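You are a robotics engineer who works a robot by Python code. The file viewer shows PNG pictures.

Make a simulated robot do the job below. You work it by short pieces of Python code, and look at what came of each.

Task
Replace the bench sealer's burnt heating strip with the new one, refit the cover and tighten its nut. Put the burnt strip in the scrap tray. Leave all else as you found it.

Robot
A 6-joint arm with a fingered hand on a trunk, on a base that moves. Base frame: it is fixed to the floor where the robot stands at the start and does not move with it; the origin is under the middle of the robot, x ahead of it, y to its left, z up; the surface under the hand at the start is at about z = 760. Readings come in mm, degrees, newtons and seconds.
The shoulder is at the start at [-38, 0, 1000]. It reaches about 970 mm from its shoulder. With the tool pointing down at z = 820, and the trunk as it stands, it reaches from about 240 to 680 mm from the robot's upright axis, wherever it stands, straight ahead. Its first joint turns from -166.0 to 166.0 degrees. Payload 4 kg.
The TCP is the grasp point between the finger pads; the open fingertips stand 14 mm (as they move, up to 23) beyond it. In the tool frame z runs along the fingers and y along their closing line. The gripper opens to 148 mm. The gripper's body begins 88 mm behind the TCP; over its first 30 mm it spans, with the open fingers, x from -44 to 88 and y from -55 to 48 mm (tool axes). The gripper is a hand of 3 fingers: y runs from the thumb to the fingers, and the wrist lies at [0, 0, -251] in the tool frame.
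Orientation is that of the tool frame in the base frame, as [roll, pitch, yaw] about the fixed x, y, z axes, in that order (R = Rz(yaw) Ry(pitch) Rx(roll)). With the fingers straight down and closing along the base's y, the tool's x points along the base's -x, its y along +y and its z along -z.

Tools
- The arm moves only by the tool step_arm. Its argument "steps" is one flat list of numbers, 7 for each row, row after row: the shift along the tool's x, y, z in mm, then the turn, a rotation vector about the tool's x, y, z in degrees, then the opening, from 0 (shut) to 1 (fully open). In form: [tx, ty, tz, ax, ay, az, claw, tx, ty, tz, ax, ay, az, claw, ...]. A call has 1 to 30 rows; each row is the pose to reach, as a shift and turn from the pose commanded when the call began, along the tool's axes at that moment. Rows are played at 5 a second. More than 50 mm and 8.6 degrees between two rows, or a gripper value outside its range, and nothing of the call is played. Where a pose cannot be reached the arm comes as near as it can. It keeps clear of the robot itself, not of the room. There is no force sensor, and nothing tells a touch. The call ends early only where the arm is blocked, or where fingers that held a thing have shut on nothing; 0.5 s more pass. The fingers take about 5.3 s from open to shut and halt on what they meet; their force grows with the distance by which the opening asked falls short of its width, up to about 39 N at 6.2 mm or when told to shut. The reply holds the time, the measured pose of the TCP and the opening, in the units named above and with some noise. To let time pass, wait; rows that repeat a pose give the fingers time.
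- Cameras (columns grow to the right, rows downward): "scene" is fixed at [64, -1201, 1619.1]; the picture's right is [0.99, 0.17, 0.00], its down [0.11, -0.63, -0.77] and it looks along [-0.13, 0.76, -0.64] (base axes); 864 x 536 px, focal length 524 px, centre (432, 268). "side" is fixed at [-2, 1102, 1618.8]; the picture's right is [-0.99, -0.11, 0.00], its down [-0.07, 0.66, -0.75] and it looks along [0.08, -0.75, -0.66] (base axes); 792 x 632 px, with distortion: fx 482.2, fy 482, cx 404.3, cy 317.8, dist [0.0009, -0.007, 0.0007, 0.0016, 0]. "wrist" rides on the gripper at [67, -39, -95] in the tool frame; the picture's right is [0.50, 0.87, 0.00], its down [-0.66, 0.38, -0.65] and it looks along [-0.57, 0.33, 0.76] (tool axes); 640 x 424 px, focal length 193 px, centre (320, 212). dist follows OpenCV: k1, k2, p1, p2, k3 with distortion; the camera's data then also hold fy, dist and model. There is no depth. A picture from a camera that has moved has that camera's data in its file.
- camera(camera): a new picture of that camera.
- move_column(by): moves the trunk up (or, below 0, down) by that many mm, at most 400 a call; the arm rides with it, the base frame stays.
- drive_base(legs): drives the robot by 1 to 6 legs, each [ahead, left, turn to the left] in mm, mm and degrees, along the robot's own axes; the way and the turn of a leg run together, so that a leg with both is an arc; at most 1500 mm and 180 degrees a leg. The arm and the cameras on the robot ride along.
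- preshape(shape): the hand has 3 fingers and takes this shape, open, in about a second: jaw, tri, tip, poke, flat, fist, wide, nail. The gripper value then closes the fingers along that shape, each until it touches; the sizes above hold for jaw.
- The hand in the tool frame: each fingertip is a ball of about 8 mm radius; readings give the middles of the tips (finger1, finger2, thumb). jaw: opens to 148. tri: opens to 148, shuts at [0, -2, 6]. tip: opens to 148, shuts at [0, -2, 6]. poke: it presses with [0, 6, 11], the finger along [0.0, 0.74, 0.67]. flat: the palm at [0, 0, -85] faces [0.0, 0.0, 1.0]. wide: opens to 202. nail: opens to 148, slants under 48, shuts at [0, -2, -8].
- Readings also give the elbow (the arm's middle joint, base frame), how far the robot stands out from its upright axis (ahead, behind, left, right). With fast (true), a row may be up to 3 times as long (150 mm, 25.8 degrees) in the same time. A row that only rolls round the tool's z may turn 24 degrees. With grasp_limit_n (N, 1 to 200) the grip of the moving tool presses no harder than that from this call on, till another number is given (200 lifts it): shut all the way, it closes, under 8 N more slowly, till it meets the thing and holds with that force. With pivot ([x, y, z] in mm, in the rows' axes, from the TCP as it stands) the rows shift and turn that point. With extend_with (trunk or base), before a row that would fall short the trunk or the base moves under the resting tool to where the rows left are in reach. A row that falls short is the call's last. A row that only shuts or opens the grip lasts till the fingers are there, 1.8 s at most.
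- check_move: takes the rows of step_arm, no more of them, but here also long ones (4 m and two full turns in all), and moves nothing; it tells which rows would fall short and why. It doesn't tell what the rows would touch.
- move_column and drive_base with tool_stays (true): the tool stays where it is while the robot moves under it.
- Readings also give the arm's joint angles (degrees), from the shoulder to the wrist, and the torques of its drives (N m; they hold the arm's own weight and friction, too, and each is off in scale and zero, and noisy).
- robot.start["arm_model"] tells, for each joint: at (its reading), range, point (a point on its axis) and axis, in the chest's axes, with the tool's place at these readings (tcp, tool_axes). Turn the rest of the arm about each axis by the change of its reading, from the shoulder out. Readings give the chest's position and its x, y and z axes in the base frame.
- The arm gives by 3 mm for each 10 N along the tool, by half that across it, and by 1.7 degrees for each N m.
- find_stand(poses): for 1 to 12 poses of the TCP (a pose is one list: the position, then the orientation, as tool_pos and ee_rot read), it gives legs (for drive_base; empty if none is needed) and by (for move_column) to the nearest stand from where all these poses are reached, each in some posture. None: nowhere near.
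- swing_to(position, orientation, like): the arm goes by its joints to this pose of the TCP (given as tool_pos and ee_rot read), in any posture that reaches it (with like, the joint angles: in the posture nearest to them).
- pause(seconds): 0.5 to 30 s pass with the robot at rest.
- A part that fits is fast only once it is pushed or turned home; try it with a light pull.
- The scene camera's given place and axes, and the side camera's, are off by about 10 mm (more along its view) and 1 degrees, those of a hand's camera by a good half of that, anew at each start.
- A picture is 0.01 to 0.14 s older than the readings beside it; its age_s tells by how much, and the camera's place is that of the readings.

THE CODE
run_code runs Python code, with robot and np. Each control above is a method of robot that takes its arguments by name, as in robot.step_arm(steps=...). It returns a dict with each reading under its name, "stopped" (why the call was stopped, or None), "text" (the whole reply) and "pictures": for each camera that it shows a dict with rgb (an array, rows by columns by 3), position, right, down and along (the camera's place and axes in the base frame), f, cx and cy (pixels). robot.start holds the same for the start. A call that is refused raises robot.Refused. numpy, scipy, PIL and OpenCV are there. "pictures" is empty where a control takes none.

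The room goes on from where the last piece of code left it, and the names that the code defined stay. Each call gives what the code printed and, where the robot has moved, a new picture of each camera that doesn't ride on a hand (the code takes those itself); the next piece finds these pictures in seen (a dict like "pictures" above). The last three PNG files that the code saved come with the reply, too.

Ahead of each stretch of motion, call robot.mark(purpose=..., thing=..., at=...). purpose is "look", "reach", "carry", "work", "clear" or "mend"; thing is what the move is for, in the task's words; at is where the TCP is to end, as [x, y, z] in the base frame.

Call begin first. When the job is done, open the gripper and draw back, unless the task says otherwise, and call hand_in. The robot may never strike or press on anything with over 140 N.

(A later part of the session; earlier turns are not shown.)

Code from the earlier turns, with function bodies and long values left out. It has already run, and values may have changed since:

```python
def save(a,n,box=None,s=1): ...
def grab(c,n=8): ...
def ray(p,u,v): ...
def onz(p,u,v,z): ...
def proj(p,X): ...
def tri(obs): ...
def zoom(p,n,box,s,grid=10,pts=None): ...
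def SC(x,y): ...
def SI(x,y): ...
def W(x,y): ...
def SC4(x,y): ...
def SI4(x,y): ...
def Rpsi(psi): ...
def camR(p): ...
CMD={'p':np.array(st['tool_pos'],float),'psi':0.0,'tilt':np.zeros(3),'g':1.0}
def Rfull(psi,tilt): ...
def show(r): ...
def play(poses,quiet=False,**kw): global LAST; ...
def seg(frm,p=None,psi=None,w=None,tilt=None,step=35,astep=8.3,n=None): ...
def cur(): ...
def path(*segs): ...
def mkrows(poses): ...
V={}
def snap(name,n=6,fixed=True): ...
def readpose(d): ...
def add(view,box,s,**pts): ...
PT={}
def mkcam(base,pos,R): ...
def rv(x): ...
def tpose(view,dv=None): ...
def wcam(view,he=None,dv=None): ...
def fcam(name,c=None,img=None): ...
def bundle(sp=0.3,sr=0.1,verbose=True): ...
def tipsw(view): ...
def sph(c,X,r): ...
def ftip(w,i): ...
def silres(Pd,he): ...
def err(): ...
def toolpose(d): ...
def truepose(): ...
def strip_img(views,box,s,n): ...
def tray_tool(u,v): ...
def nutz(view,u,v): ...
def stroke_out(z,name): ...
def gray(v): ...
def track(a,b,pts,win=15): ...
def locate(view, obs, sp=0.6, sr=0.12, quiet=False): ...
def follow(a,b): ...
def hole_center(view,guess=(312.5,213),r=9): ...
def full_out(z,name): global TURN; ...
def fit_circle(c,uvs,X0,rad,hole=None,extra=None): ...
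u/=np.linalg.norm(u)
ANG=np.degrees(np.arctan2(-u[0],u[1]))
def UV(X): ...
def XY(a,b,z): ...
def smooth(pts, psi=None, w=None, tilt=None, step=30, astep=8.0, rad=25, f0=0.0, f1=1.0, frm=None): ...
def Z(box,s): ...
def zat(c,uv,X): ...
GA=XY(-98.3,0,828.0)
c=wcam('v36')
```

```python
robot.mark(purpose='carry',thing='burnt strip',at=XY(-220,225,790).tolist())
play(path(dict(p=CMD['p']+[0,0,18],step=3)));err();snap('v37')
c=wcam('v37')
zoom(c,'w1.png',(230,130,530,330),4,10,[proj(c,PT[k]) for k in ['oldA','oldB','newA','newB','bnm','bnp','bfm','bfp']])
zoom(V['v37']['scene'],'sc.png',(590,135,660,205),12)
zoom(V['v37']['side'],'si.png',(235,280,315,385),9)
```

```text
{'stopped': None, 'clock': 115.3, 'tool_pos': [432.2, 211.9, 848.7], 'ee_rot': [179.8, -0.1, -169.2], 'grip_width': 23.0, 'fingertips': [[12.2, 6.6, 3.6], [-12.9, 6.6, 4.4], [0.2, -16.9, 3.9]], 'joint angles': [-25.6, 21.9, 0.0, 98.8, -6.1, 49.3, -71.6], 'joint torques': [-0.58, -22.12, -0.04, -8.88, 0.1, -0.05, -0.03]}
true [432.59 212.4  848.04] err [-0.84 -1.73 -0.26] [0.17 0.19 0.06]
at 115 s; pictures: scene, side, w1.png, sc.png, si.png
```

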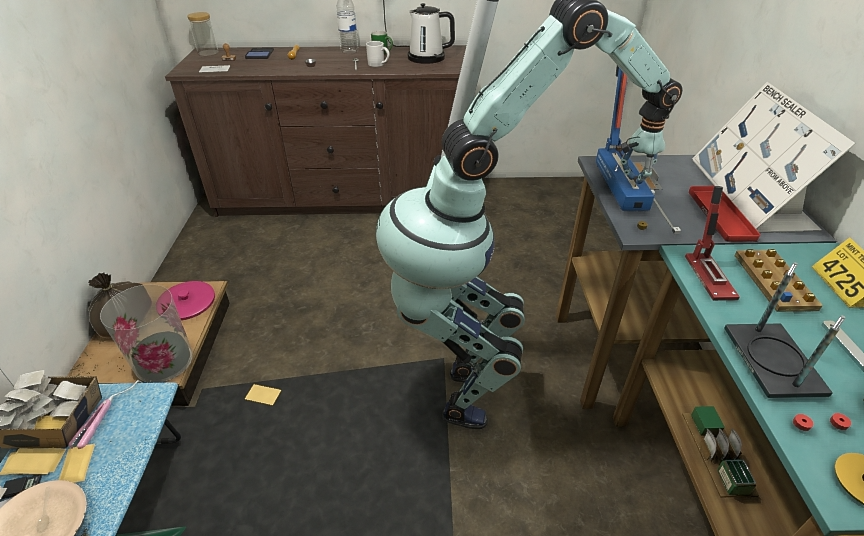

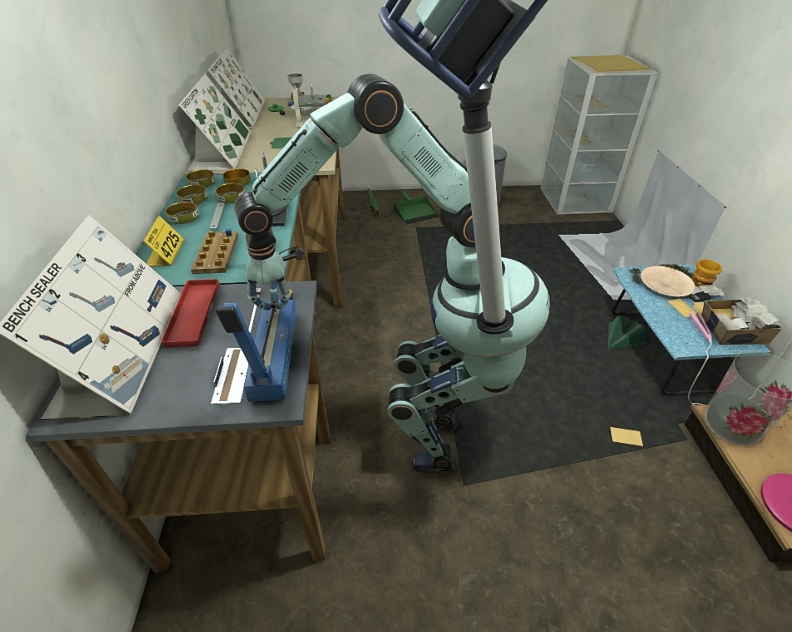

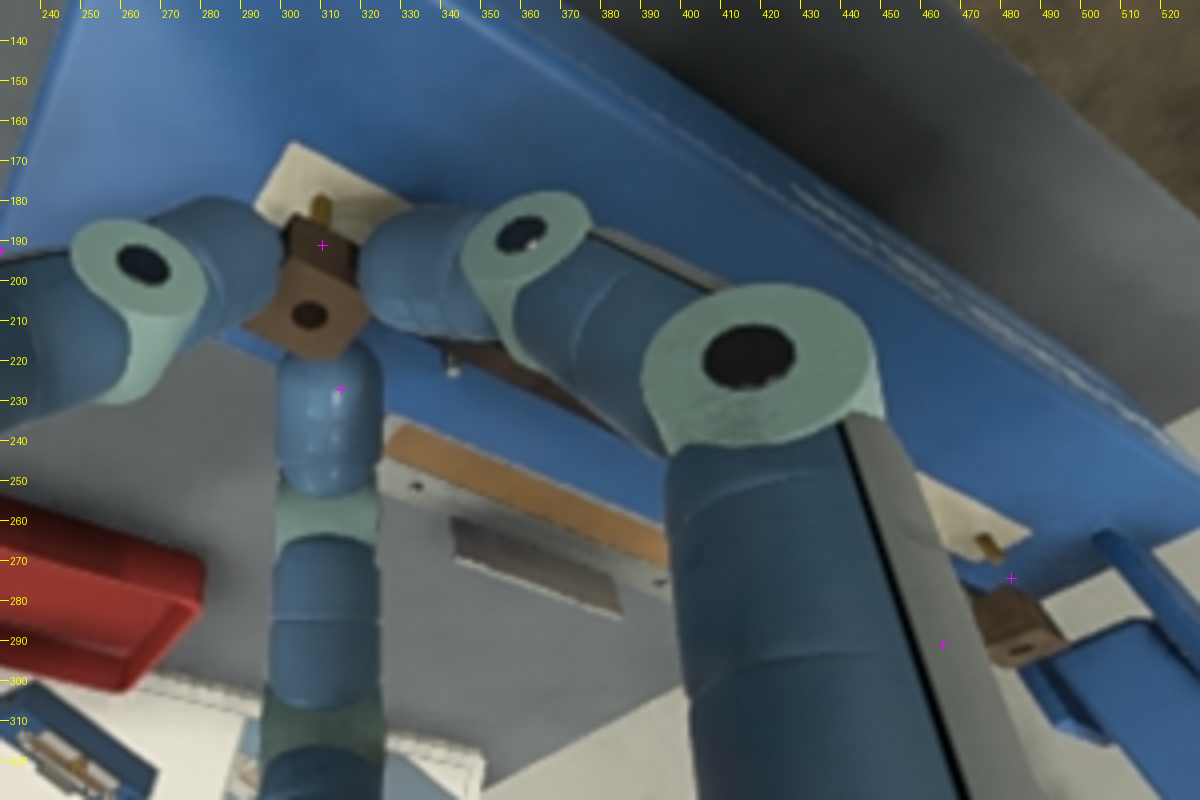

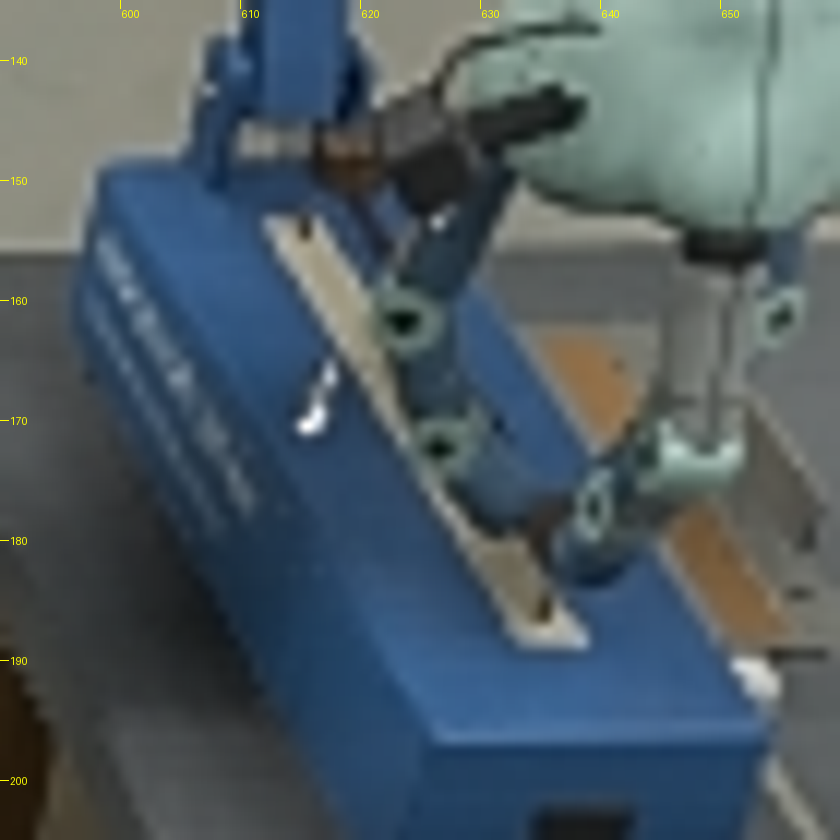

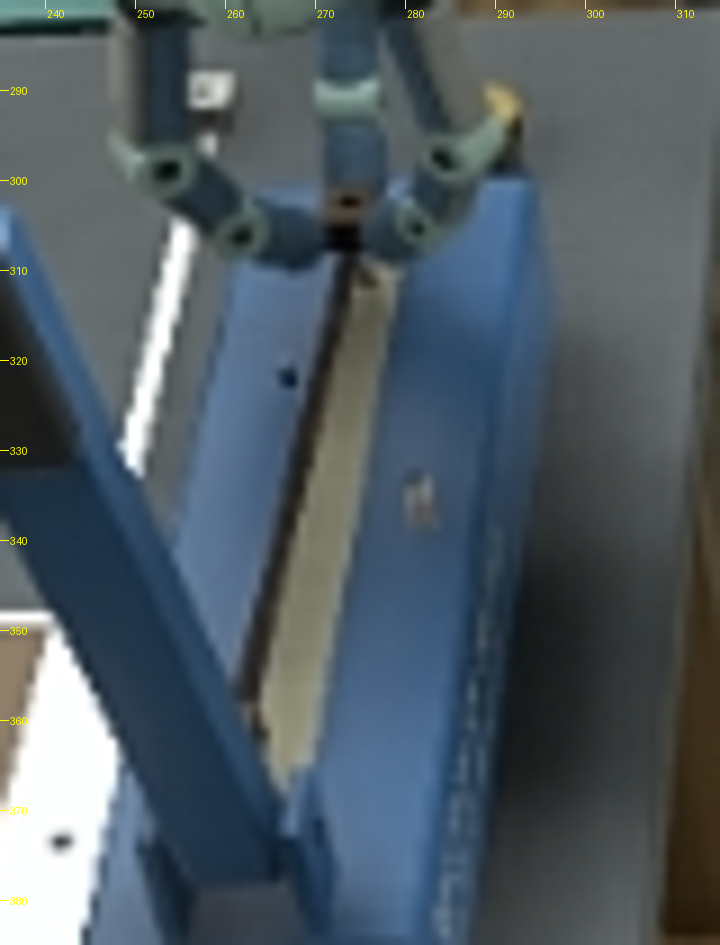

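```python
fs,fi=fcam('scene'),fcam('side')
def S4(x,y): return (fs,570+x/4,40+y/4)
def I4(x,y): return (fi,x/4,200+y/4)
def Wv(v,x,y): return (wcam(v),x/2,y/2)
for k,o in {'near-v':[S4(630,783),I4(872,318),Wv('v0',480,455),Wv('v34',116,441)],'near+v':[S4(758,778),I4(752,323),Wv('v0',472,508),Wv('v34',145,521)],
 'far-v':[S4(482,588),I4(800,570),Wv('v0',716,512),Wv('v34',561,565),Wv('v1',1072,193)],'far+v':[I4(649,570),Wv('v0',684,550),Wv('v34',521,607),Wv('v1',1198,222)]}.items():
    X,e=tri(o);print(k,UV(X).round(1),e)
c=wcam('v37');z_=Z((230,130),4)
A,e=tri([(c,*z_(310,315)),(fi,235+349/9,280+201/9)]);print(UV(A),e)
def on_sphere(c,uv,A,L):
    o,d=ray(c,*uv);b=(A-o)@d;t=b+np.sqrt(b*b-((A-o)@(A-o)-L*L));return o+d*t
B=on_sphere(c,z_(1020,649),A,200.5);print(UV(B),proj(fs,B))
for tl in (0,8,12):
    ps=smooth([XY(-98,0,868),XY(-222,232,860),XY(-222,232,795)],psi=ANG+2,tilt=-tl*u,rad=40)
    print(tl,robot.check_move(steps=mkrows(ps))['text'])
print(Rfull(ANG,-10*u)[:,2])
X,e=tri([S4(592,590),I4(981,68)]);print('press lever top',X,UV(X),e)
```

```text
near-v [-299.7  195.6  781.4] [1.4, 0.9, 2.1, 2.6]
near+v [-300.1  280.9  782.4] [0.3, 0.7, 1.4, 1.1]
far-v [-44.7 195.2 779.3] [2.9, 6.9, 1.1, 2.1, 1.7]
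far+v [-45.2 280.9 779.4] [1.0, 1.0, 0.9, 1.4]
[-1.01435397e+02  6.62011312e-01  8.46275490e+02] [0.1, 0.1]
[ 98.92480486   7.46899375 843.16029515] [619.32565855 147.08698419]
0 would fall short: row 11, 12, 13, 14, 15 (row 11: the arm is stretched; short by 4.0 mm and 0.0 degrees; the last pose is in reach with the trunk moved by 150.0 mm; with extend_with the robot looks for a place from which the rows are in reach)
fingertips at the last pose, as now bent (base frame): [[670.0, 138.0, 791.0], [694.0, 144.0, 791.0], [687.0, 117.0, 791.0]]
8 every row is in reach
fingertips at the last pose, as now bent (base frame): [[671.0, 138.0, 789.0], [695.0, 144.0, 793.0], [688.0, 118.0, 791.0]]
12 every row is in reach
fingertips at the last pose, as now bent (base frame): [[671.0, 138.0, 788.0], [695.0, 144.0, 794.0], [688.0, 118.0, 791.0]]
[ 0.17061764  0.03230031 -0.98480775]
press lever top [565.26219552 -10.99135427 957.16164383] [-342.75808462   88.49843461  957.16164383] [0.2, 0.2]
at 115 s; pictures: scene, side
```

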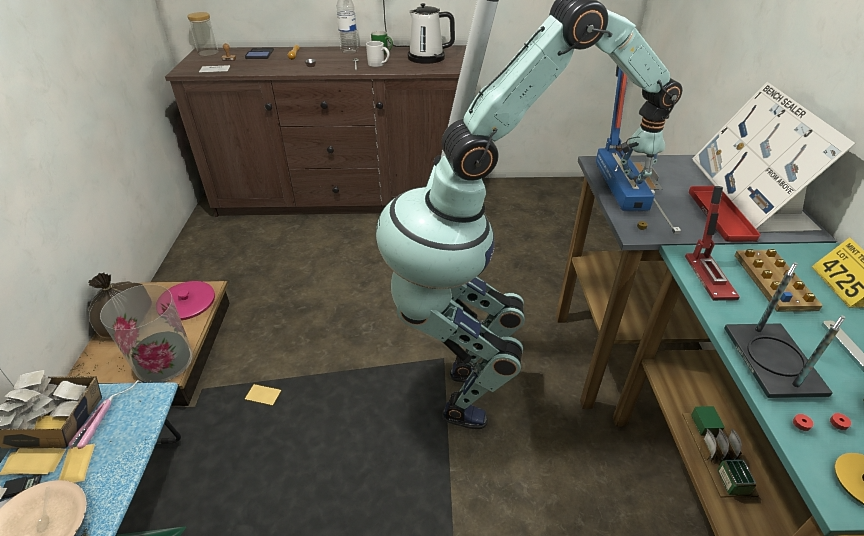

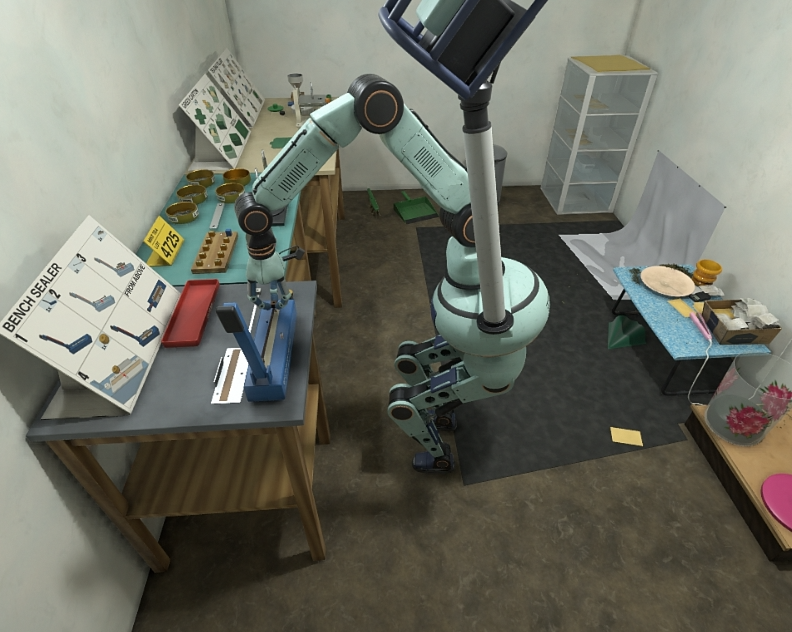

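```python
X,e=tri([S4(545,812),I4(1022,205)]);print('press pivot',X,UV(X),e)
TR=XY(-259.5,236,783)
robot.mark(purpose='carry',thing='burnt strip',at=TR.tolist())
ps=smooth([XY(-135,8,866),XY(-259.5,236,850),XY(-259.5,236,806)],psi=ANG+2,tilt=-9*u,rad=40,f0=0.1,f1=0.8)
t=robot.check_move(steps=mkrows(ps+seg(ps[-1],p=TR)))['text'];print(t);assert 'every row' in t
play(ps);err();snap('v38')
c=wcam('v38')
zoom(c,'w1.png',(0,0,640,424),2,50,[proj(c,XY(a,b,781)) for a in(-300,-45) for b in (195,281)])
zoom(V['v38']['scene'],'sc.png',(670,160,780,260),8)
zoom(V['v38']['side'],'si.png',(140,250,240,360),8)
```

```text
press pivot [575.57140783 -47.4683299  819.4507294 ] [-380.51607556   91.84264308  819.4507294 ] [2.0, 2.0]
every row is in reach
fingertips at the last pose, as now bent (base frame): [[682.0, 102.0, 777.0], [706.0, 108.0, 781.0], [699.0, 81.0, 779.0]]
{'stopped': None, 'clock': 118.7, 'tool_pos': [693.6, 100.7, 804.9], 'ee_rot': [-179.4, 9.2, -167.4], 'grip_width': 23.1, 'fingertips': [[13.4, 6.4, 3.6], [-11.8, 8.1, 4.4], [0.2, -16.9, 3.9]], 'joint angles': [-8.0, 54.7, 0.0, 41.2, -1.6, 63.8, -94.2], 'joint torques': [-0.49, -32.87, -0.51, -10.06, 0.06, -0.52, -0.03]}
true [693.8   99.81 805.21] err [-0.9   1.56 -0.79] [-0.23 -0.2  -0.18]
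at 119 s; pictures: scene, side, w1.png, sc.png, si.png
```

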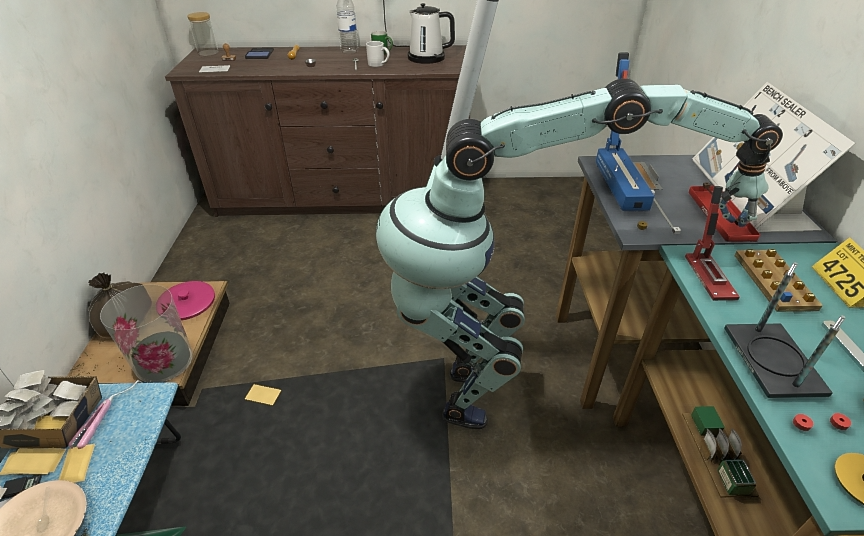

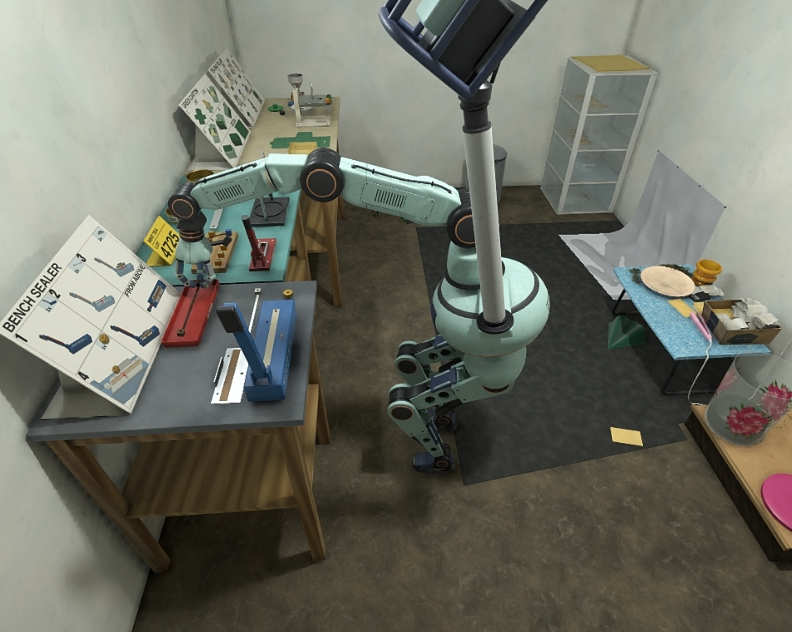

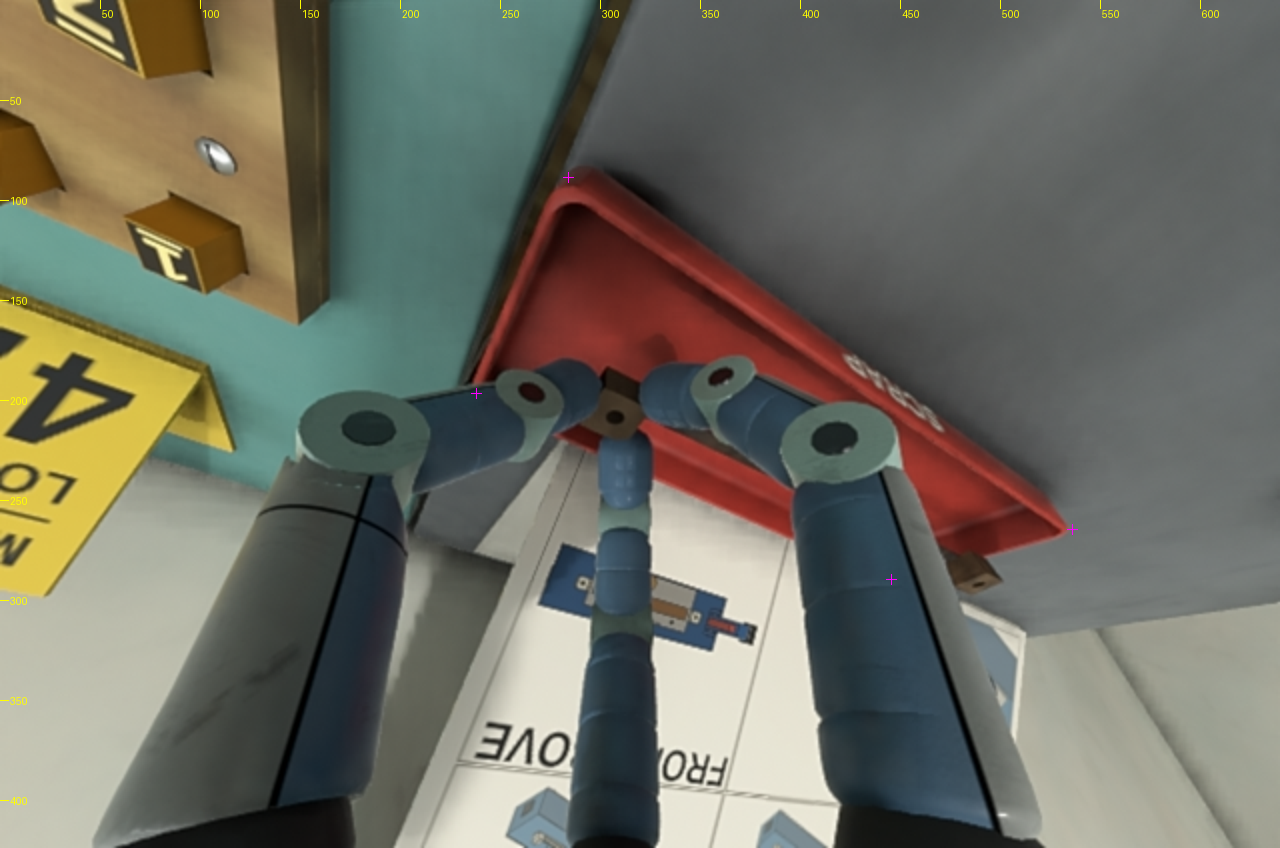

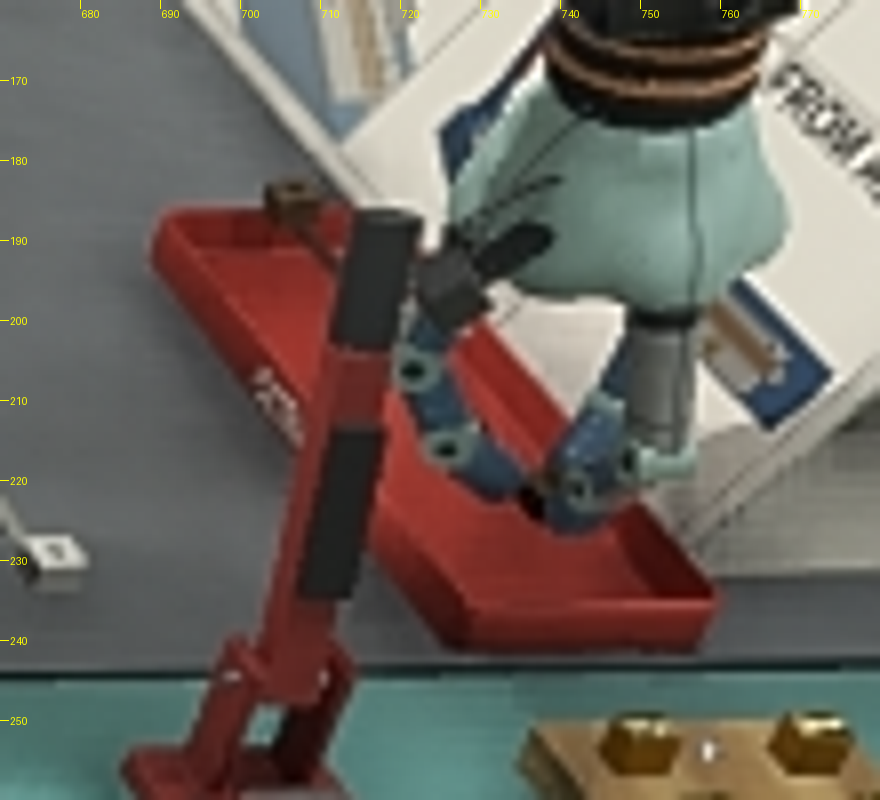

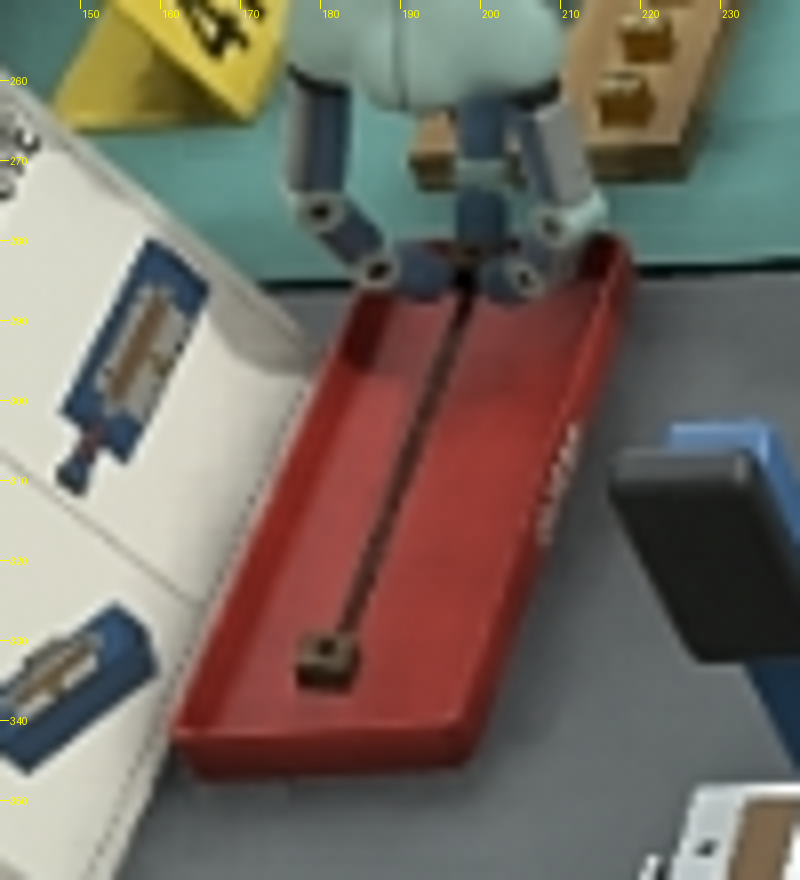

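```python
c=wcam('v38')
B,e=tri([(c,979/2,584/2),(fi,140+327/8,250+647/8),(fs,670+293/8,160+190/8)]);print(UV(B),e)
print(UV(onz(fi,140+320/8,250+728/8,781)),UV(onz(fs,670+220/8,160+208/8,781)),UV(onz(c,1020/2,545/2,781)),UV(onz(c,510/2,300/2,781)))
du=min(0,-62.5-UV(B)[0]); print(du)
TR=XY(-259.5+du,236,783.5)
play(path(dict(p=TR,step=6)));err();snap('v39')
zoom(V['v39']['side'],'si.png',(140,250,240,360),8)
zoom(wcam('v39'),'w1.png',(0,0,640,424),2,50)
```

```text
[-62.66677052 233.7130827  800.4811162 ] [0.2, 0.5, 0.3]
[-46.91989475 237.98840548 781.        ] [-43.14952832 220.08563588 781.        ] [-43.97384266 215.66796184 781.        ] [-301.60075701  234.27667063  781.        ]
0
{'stopped': None, 'clock': 119.8, 'tool_pos': [694.4, 98.8, 783.1], 'ee_rot': [-179.4, 9.2, -167.4], 'grip_width': 22.4, 'fingertips': [[12.1, 8.3, 3.7], [-12.7, 6.6, 3.9], [0.2, -16.9, 3.9]], 'joint angles': [-7.8, 56.2, 0.0, 41.9, -1.5, 61.7, -94.4], 'joint torques': [-0.03, -33.04, -0.48, -9.73, 0.05, -0.51, -0.07]}
true [694.5   98.17 783.33] err [-0.2  -0.09 -0.17] [-0.22 -0.18 -0.21]
at 120 s; pictures: scene, side, si.png, w1.png
```

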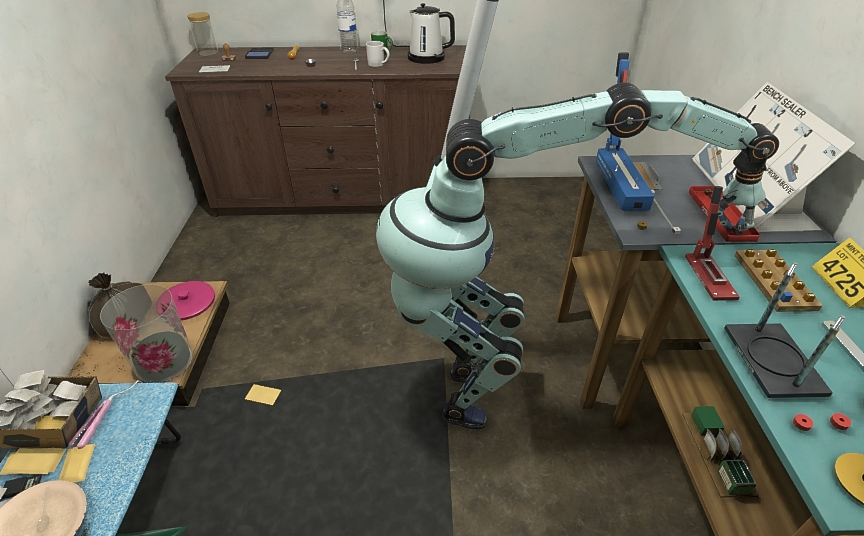

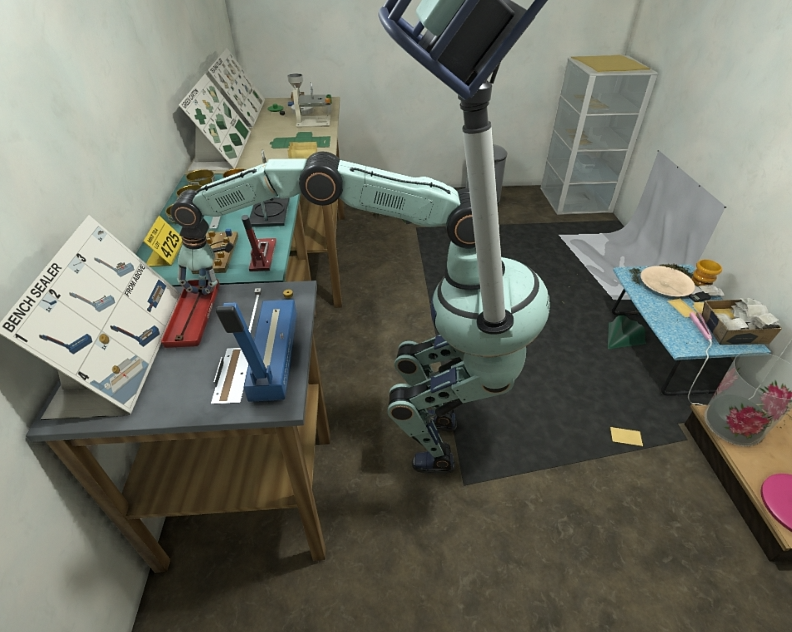

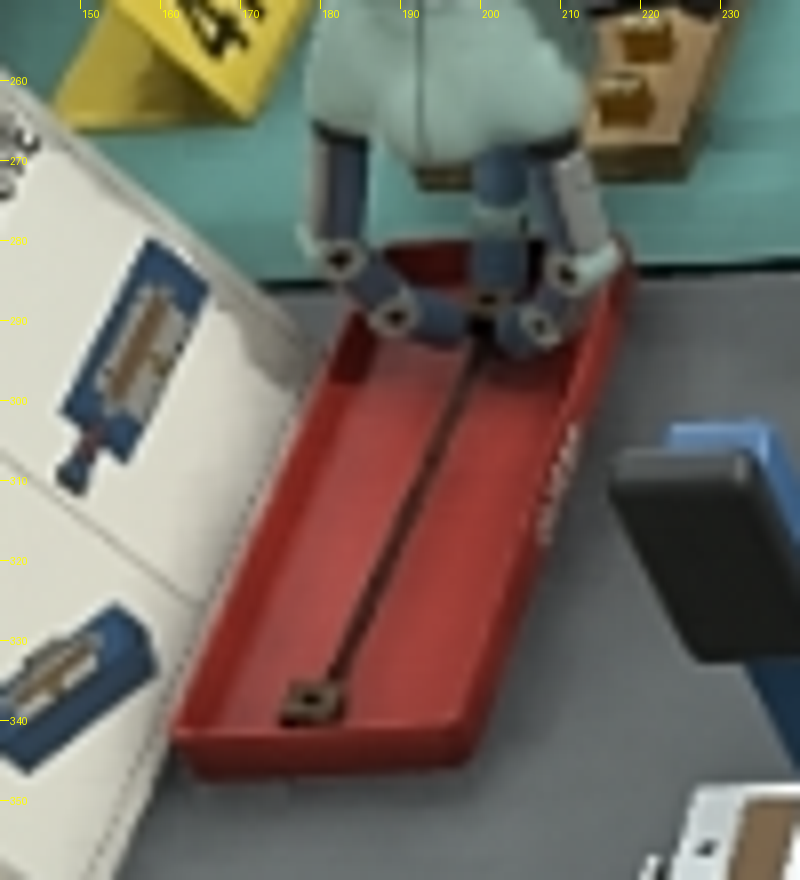

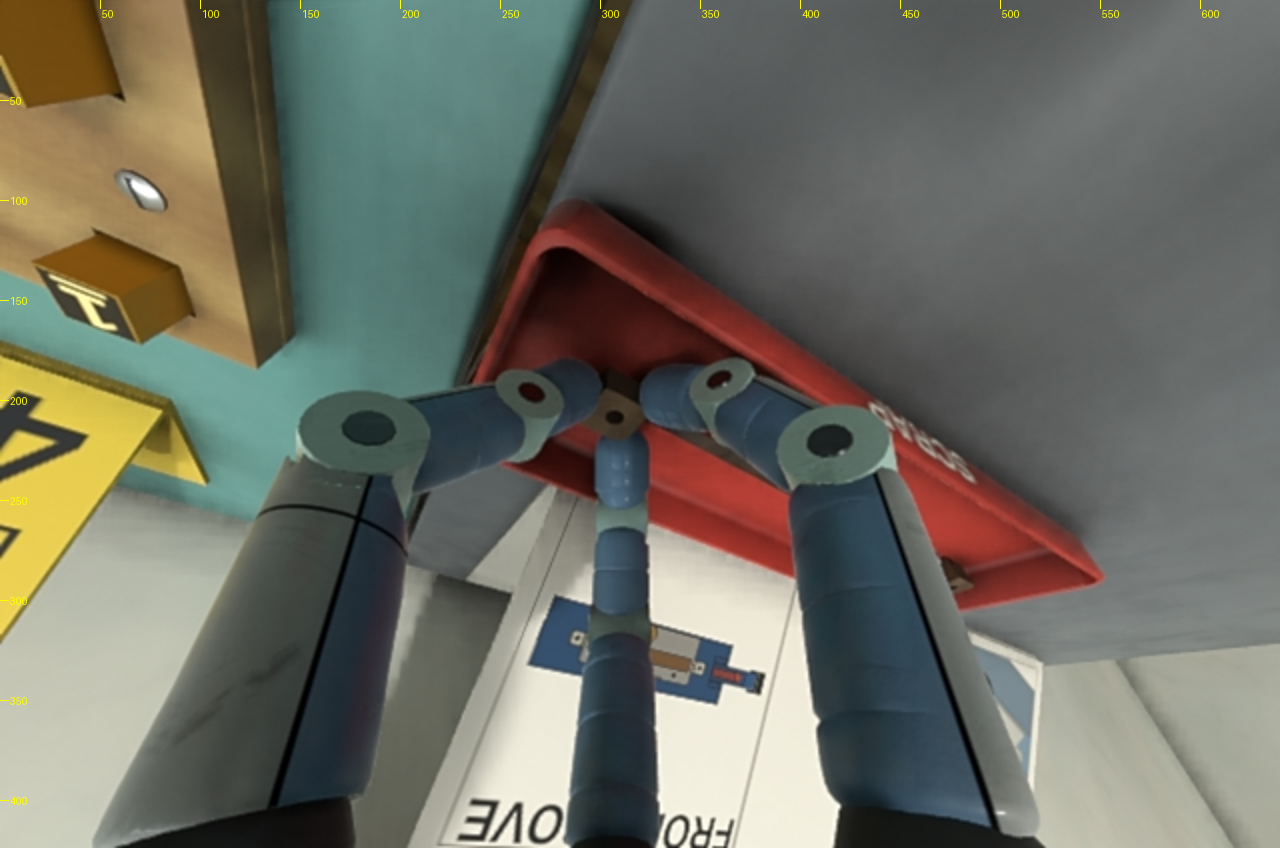

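```python
robot.mark(purpose='clear',thing='burnt strip',at=XY(-258,230,815).tolist())
play(path(dict(w=31,n=1),dict(p=XY(-258,232,812),n=3)));snap('v40',fixed=False)
GN=XY(-251.3,77.7,774.6)
robot.mark(purpose='reach',thing='new strip',at=GN.tolist())
play(smooth([XY(-254,200,826),XY(-251.3,77.7,822),XY(-251.3,77.7,795)],psi=ANG,tilt=[0,0,0],w=30,rad=30,f1=0.7));err();snap('v41')
zoom(V['v41']['side'],'si.png',(140,220,320,360),6)
zoom(wcam('v40'),'w1.png',(0,0,640,424),2,50)
c=wcam('v41')
zoom(c,'w2.png',(230,130,530,330),4,10,[proj(c,PT[k]) for k in ['newA','newB','bnm','bnp']])
```

```text
{'stopped': None, 'clock': 121.7, 'tool_pos': [690.1, 99.9, 812.4], 'ee_rot': [-179.4, 9.3, -167.4], 'grip_width': 30.3, 'fingertips': [[20.1, 12.2, 6.5], [-20.6, 12.4, 6.0], [0.1, -22.6, 6.0]], 'joint angles': [-8.0, 52.9, 0.0, 44.0, -1.5, 62.8, -94.2], 'joint torques': [-0.3, -30.99, 0.06, -10.21, 0.05, -0.2, -0.03]}
{'stopped': None, 'clock': 123.7, 'tool_pos': [537.3, 78.0, 795.1], 'ee_rot': [179.9, -0.1, -169.4], 'grip_width': 30.3, 'fingertips': [[20.1, 12.2, 6.5], [-20.6, 12.4, 6.0], [0.1, -22.6, 6.0]], 'joint angles': [-7.9, 33.7, 0.0, 85.2, -1.8, 50.1, -91.6], 'joint torques': [-0.41, -26.13, -0.51, -8.91, -0.01, 0.08, -0.06]}
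true [536.69  78.39 794.8 ] err [-0.95  1.53 -0.2 ] [ 0.09  0.15 -0.2 ]
at 124 s; pictures: scene, side, si.png, w1.png, w2.png
```

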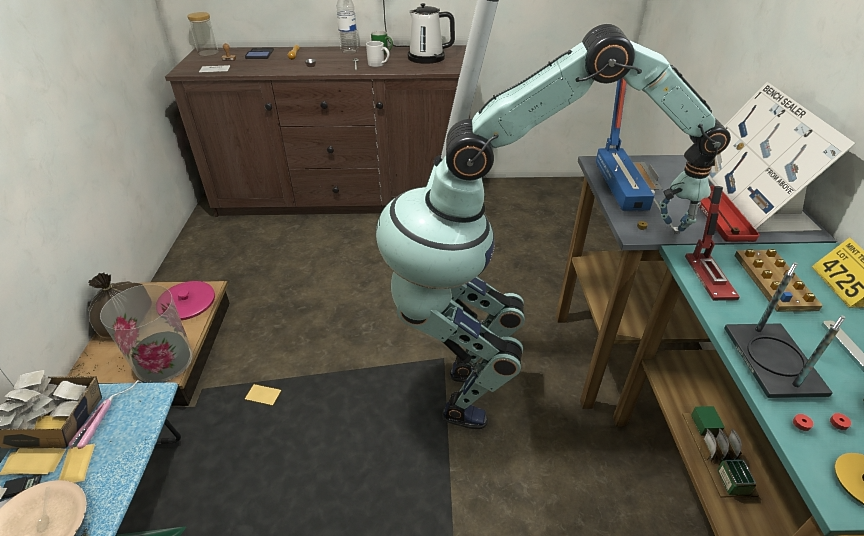

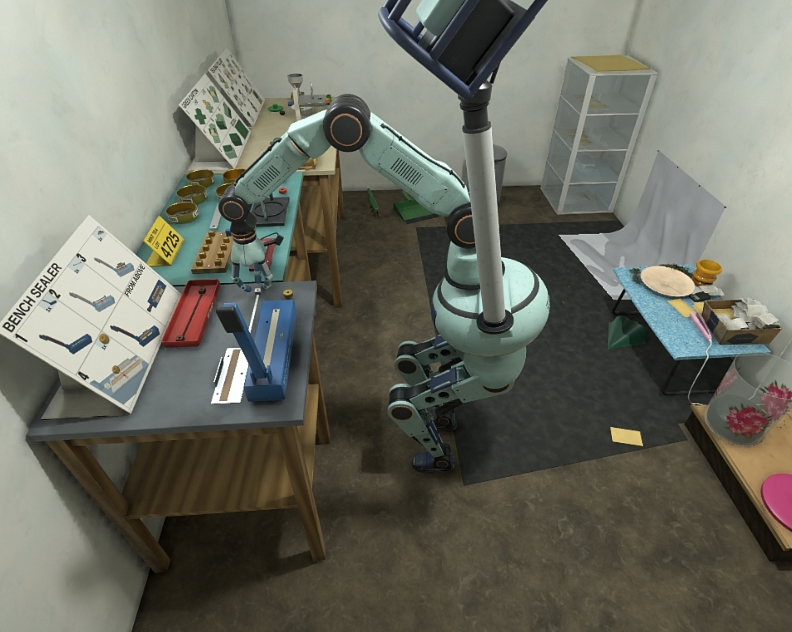

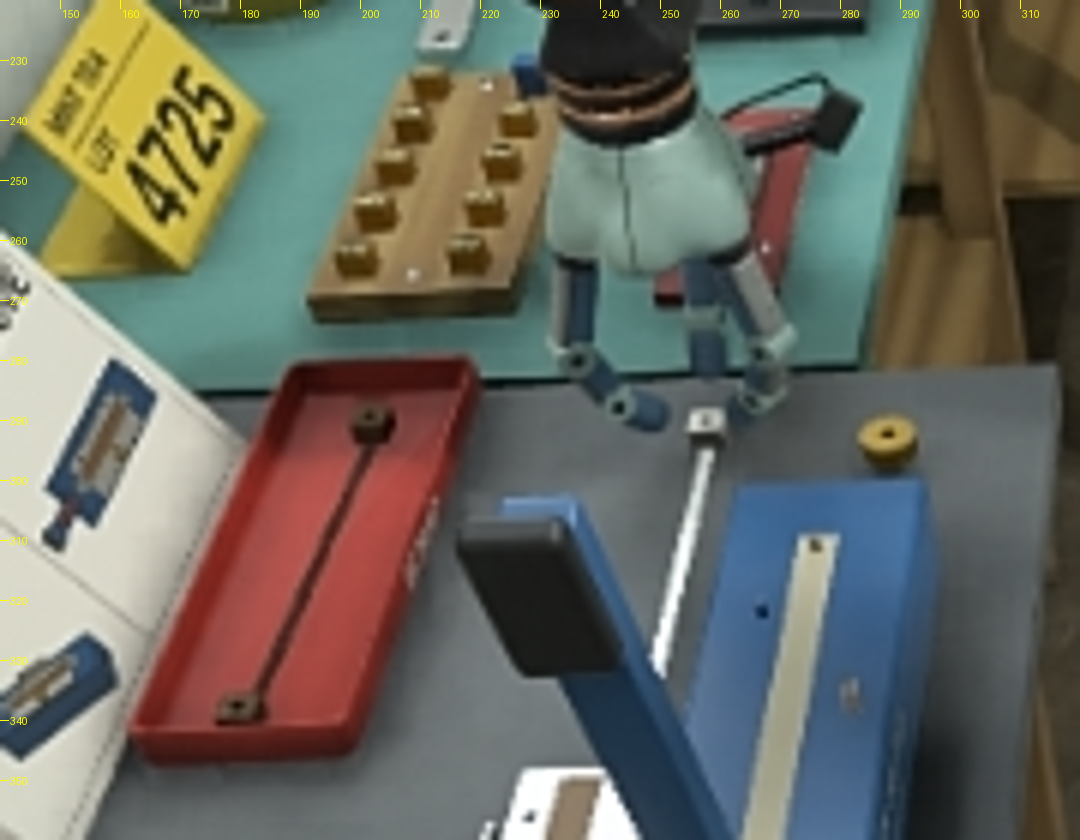

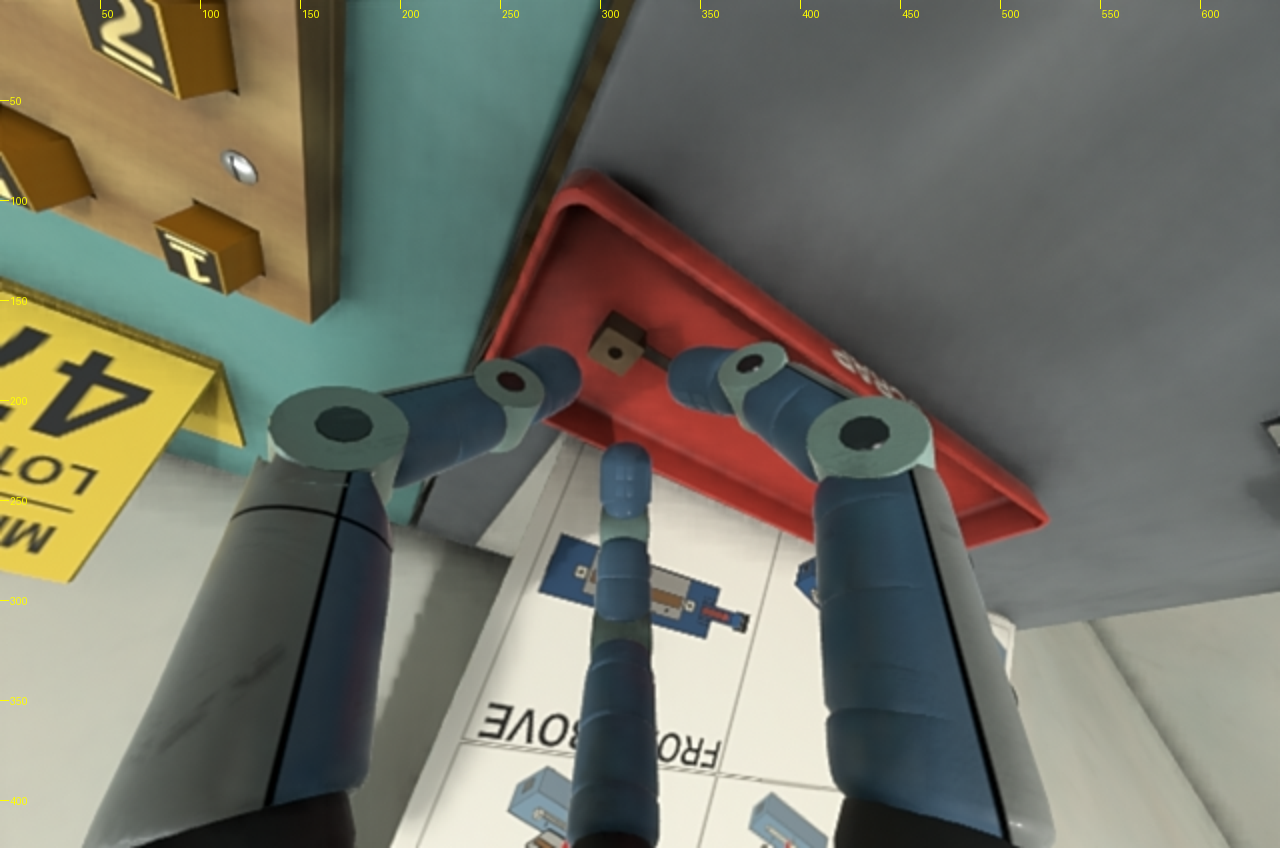

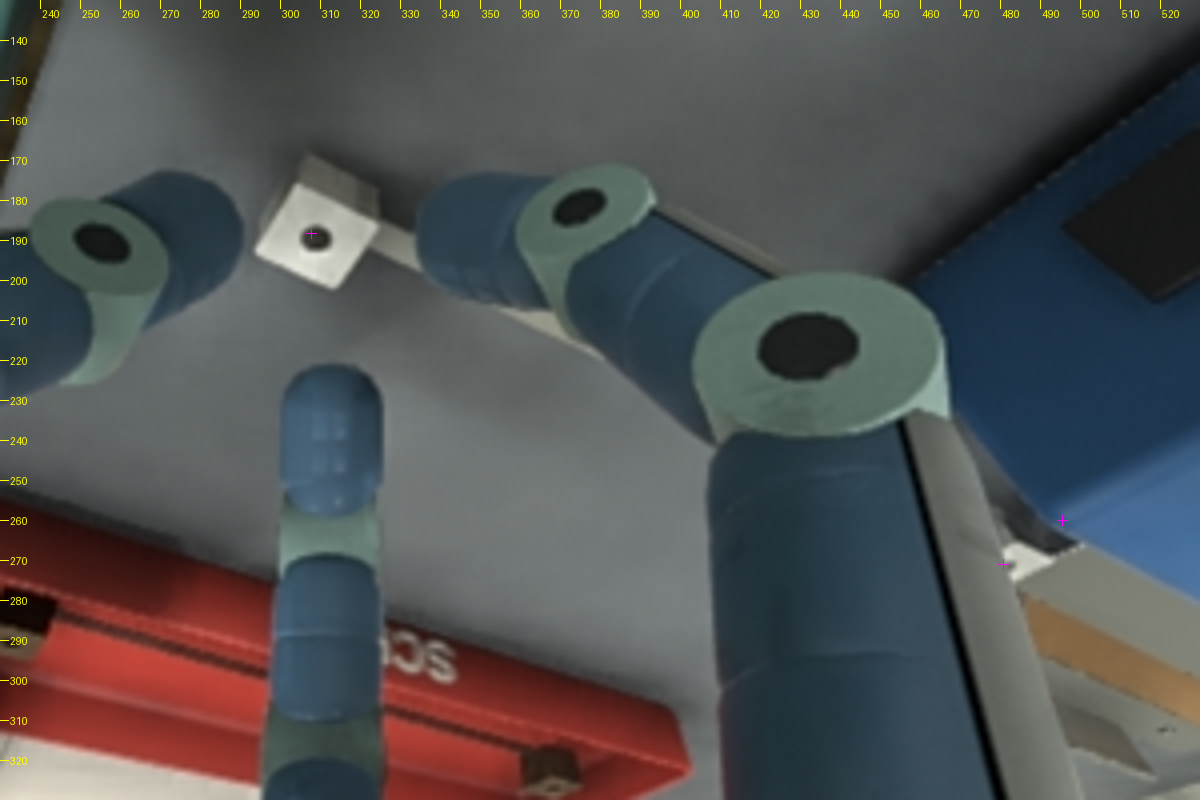

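```python
c=wcam('v41');A=onz(c,230+316/4,130+238/4,771.7);print(UV(A),UV(tpose('v41')[0]))
tgt=XY(UV(A)[0]+2.3,UV(A)[1],774.6)+[0.7,-0.6,0]
play(path(dict(p=tgt+[0,0,4],step=8),dict(p=tgt,n=2)));err();snap('v42',fixed=False)
c=wcam('v42')
zoom(c,'w1.png',(270,170,360,250),10,10,[proj(c,A)])
print(UV(tpose('v42')[0]))
```

```text
[-252.24220221   78.31803508  771.7       ] [-249.62124131   77.0477562   794.79922629]
{'stopped': None, 'clock': 125.2, 'tool_pos': [538.9, 77.5, 775.3], 'ee_rot': [179.9, -0.1, -169.4], 'grip_width': 30.3, 'fingertips': [[20.1, 12.2, 6.5], [-20.6, 12.4, 6.0], [0.1, -22.6, 6.0]], 'joint angles': [-7.9, 35.6, 0.0, 85.0, -1.9, 48.3, -91.6], 'joint torques': [-0.28, -26.43, -0.39, -8.46, 0.0, -0.18, -0.09]}
true [539.24  77.45 775.93] err [ 0.55 -0.26  1.33] [ 0.11  0.14 -0.13]
[-251.01559951   79.38329731  775.93171596]
at 125 s; pictures: scene, side, w1.png
```

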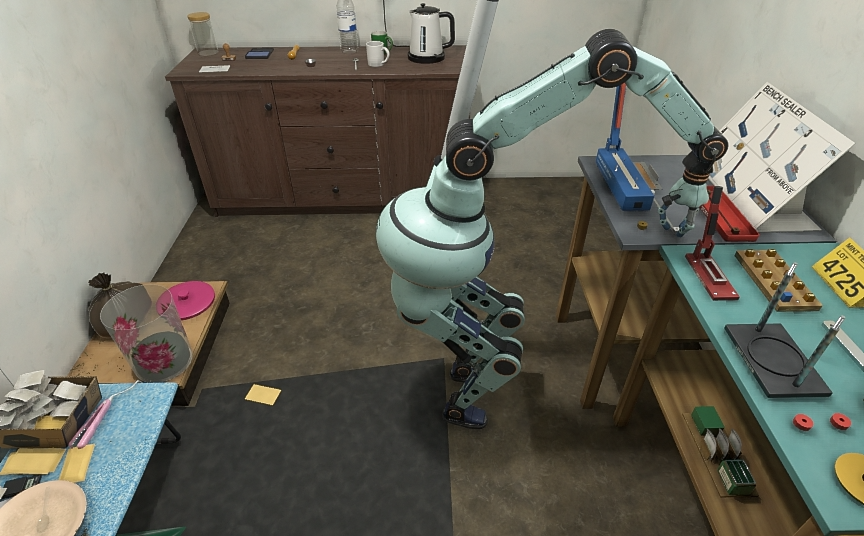

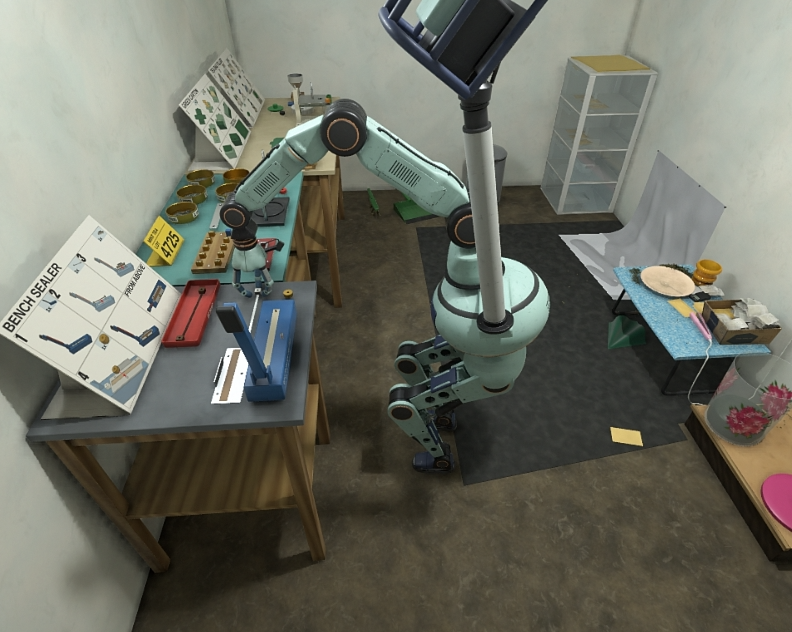

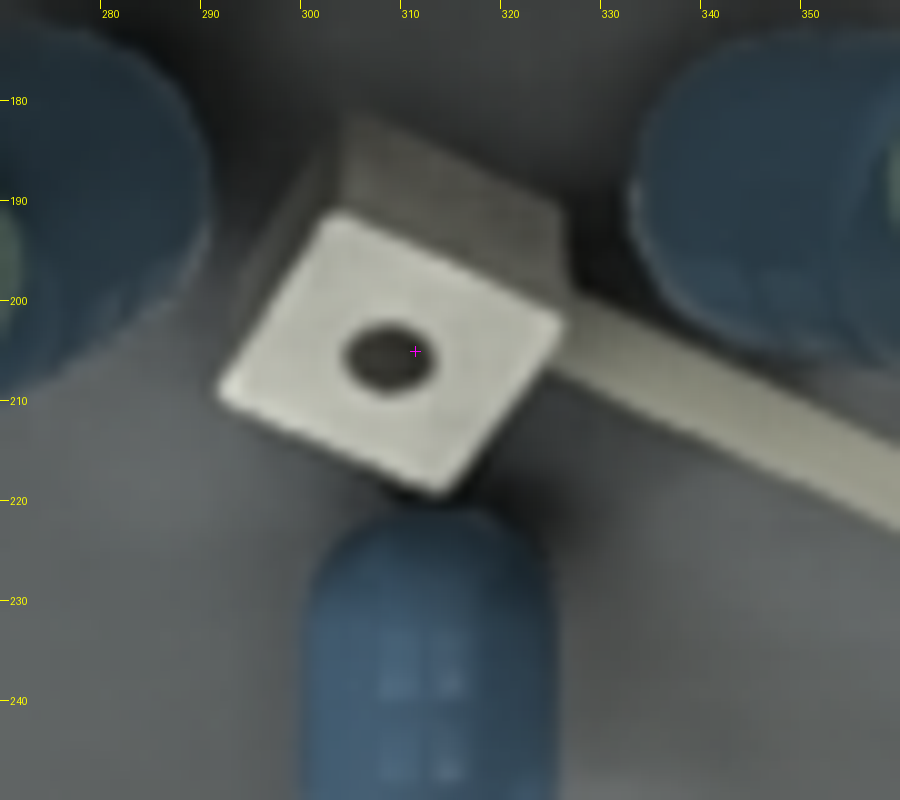

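```python
def intool(u_,v_,z):
    o,d=tray_tool(u_,v_);return o+d*(z-o[2])/d[2]
print(intool(309,205.9,3.5))
play(path(dict(p=CMD['p']+[0,0,-0.8],n=1),dict(w=0,n=1),dict(n=1)),grasp_limit_n=10);err();snap('v43',fixed=False)
robot.mark(purpose='carry',thing='new strip',at=XY(-98,0,830).tolist())
play(path(dict(p=CMD['p']+[0,0,24],step=6)));err();snap('v44')
zoom(wcam('v43'),'w1.png',(230,130,530,330),4,10)
zoom(wcam('v44'),'w2.png',(230,130,530,330),4,10)
```

```text
[ 0.28587969 -2.52976044  3.5       ]
{'stopped': None, 'clock': 127.1, 'tool_pos': [538.2, 77.9, 774.4], 'ee_rot': [179.8, -0.1, -169.4], 'grip_width': 15.7, 'fingertips': [[12.9, 5.4, 5.4], [-13.5, 4.6, 3.9], [-0.4, -11.3, 3.1]], 'joint angles': [-7.8, 35.7, 0.0, 85.1, -1.8, 48.1, -91.6], 'joint torques': [-0.6, -26.77, -0.61, -8.37, 0.09, -0.1, -0.06]}
true [538.12  77.61 774.32] err [-0.58 -0.1   0.52] [ 0.13  0.19 -0.23]
{'stopped': None, 'clock': 128.4, 'tool_pos': [538.2, 80.1, 797.8], 'ee_rot': [179.9, -0.1, -169.4], 'grip_width': 15.7, 'fingertips': [[12.7, 7.0, 5.2], [-13.5, 5.7, 4.4], [0.0, -10.1, 3.7]], 'joint angles': [-8.0, 33.6, 0.0, 84.8, -1.9, 50.6, -91.4], 'joint torques': [-0.14, -25.45, -0.44, -9.11, 0.1, -0.06, 0.03]}
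true [537.67  79.41 798.32] err [-1.03  1.7   0.52] [ 0.09  0.13 -0.09]
at 128 s; pictures: scene, side, w1.png, w2.png
```

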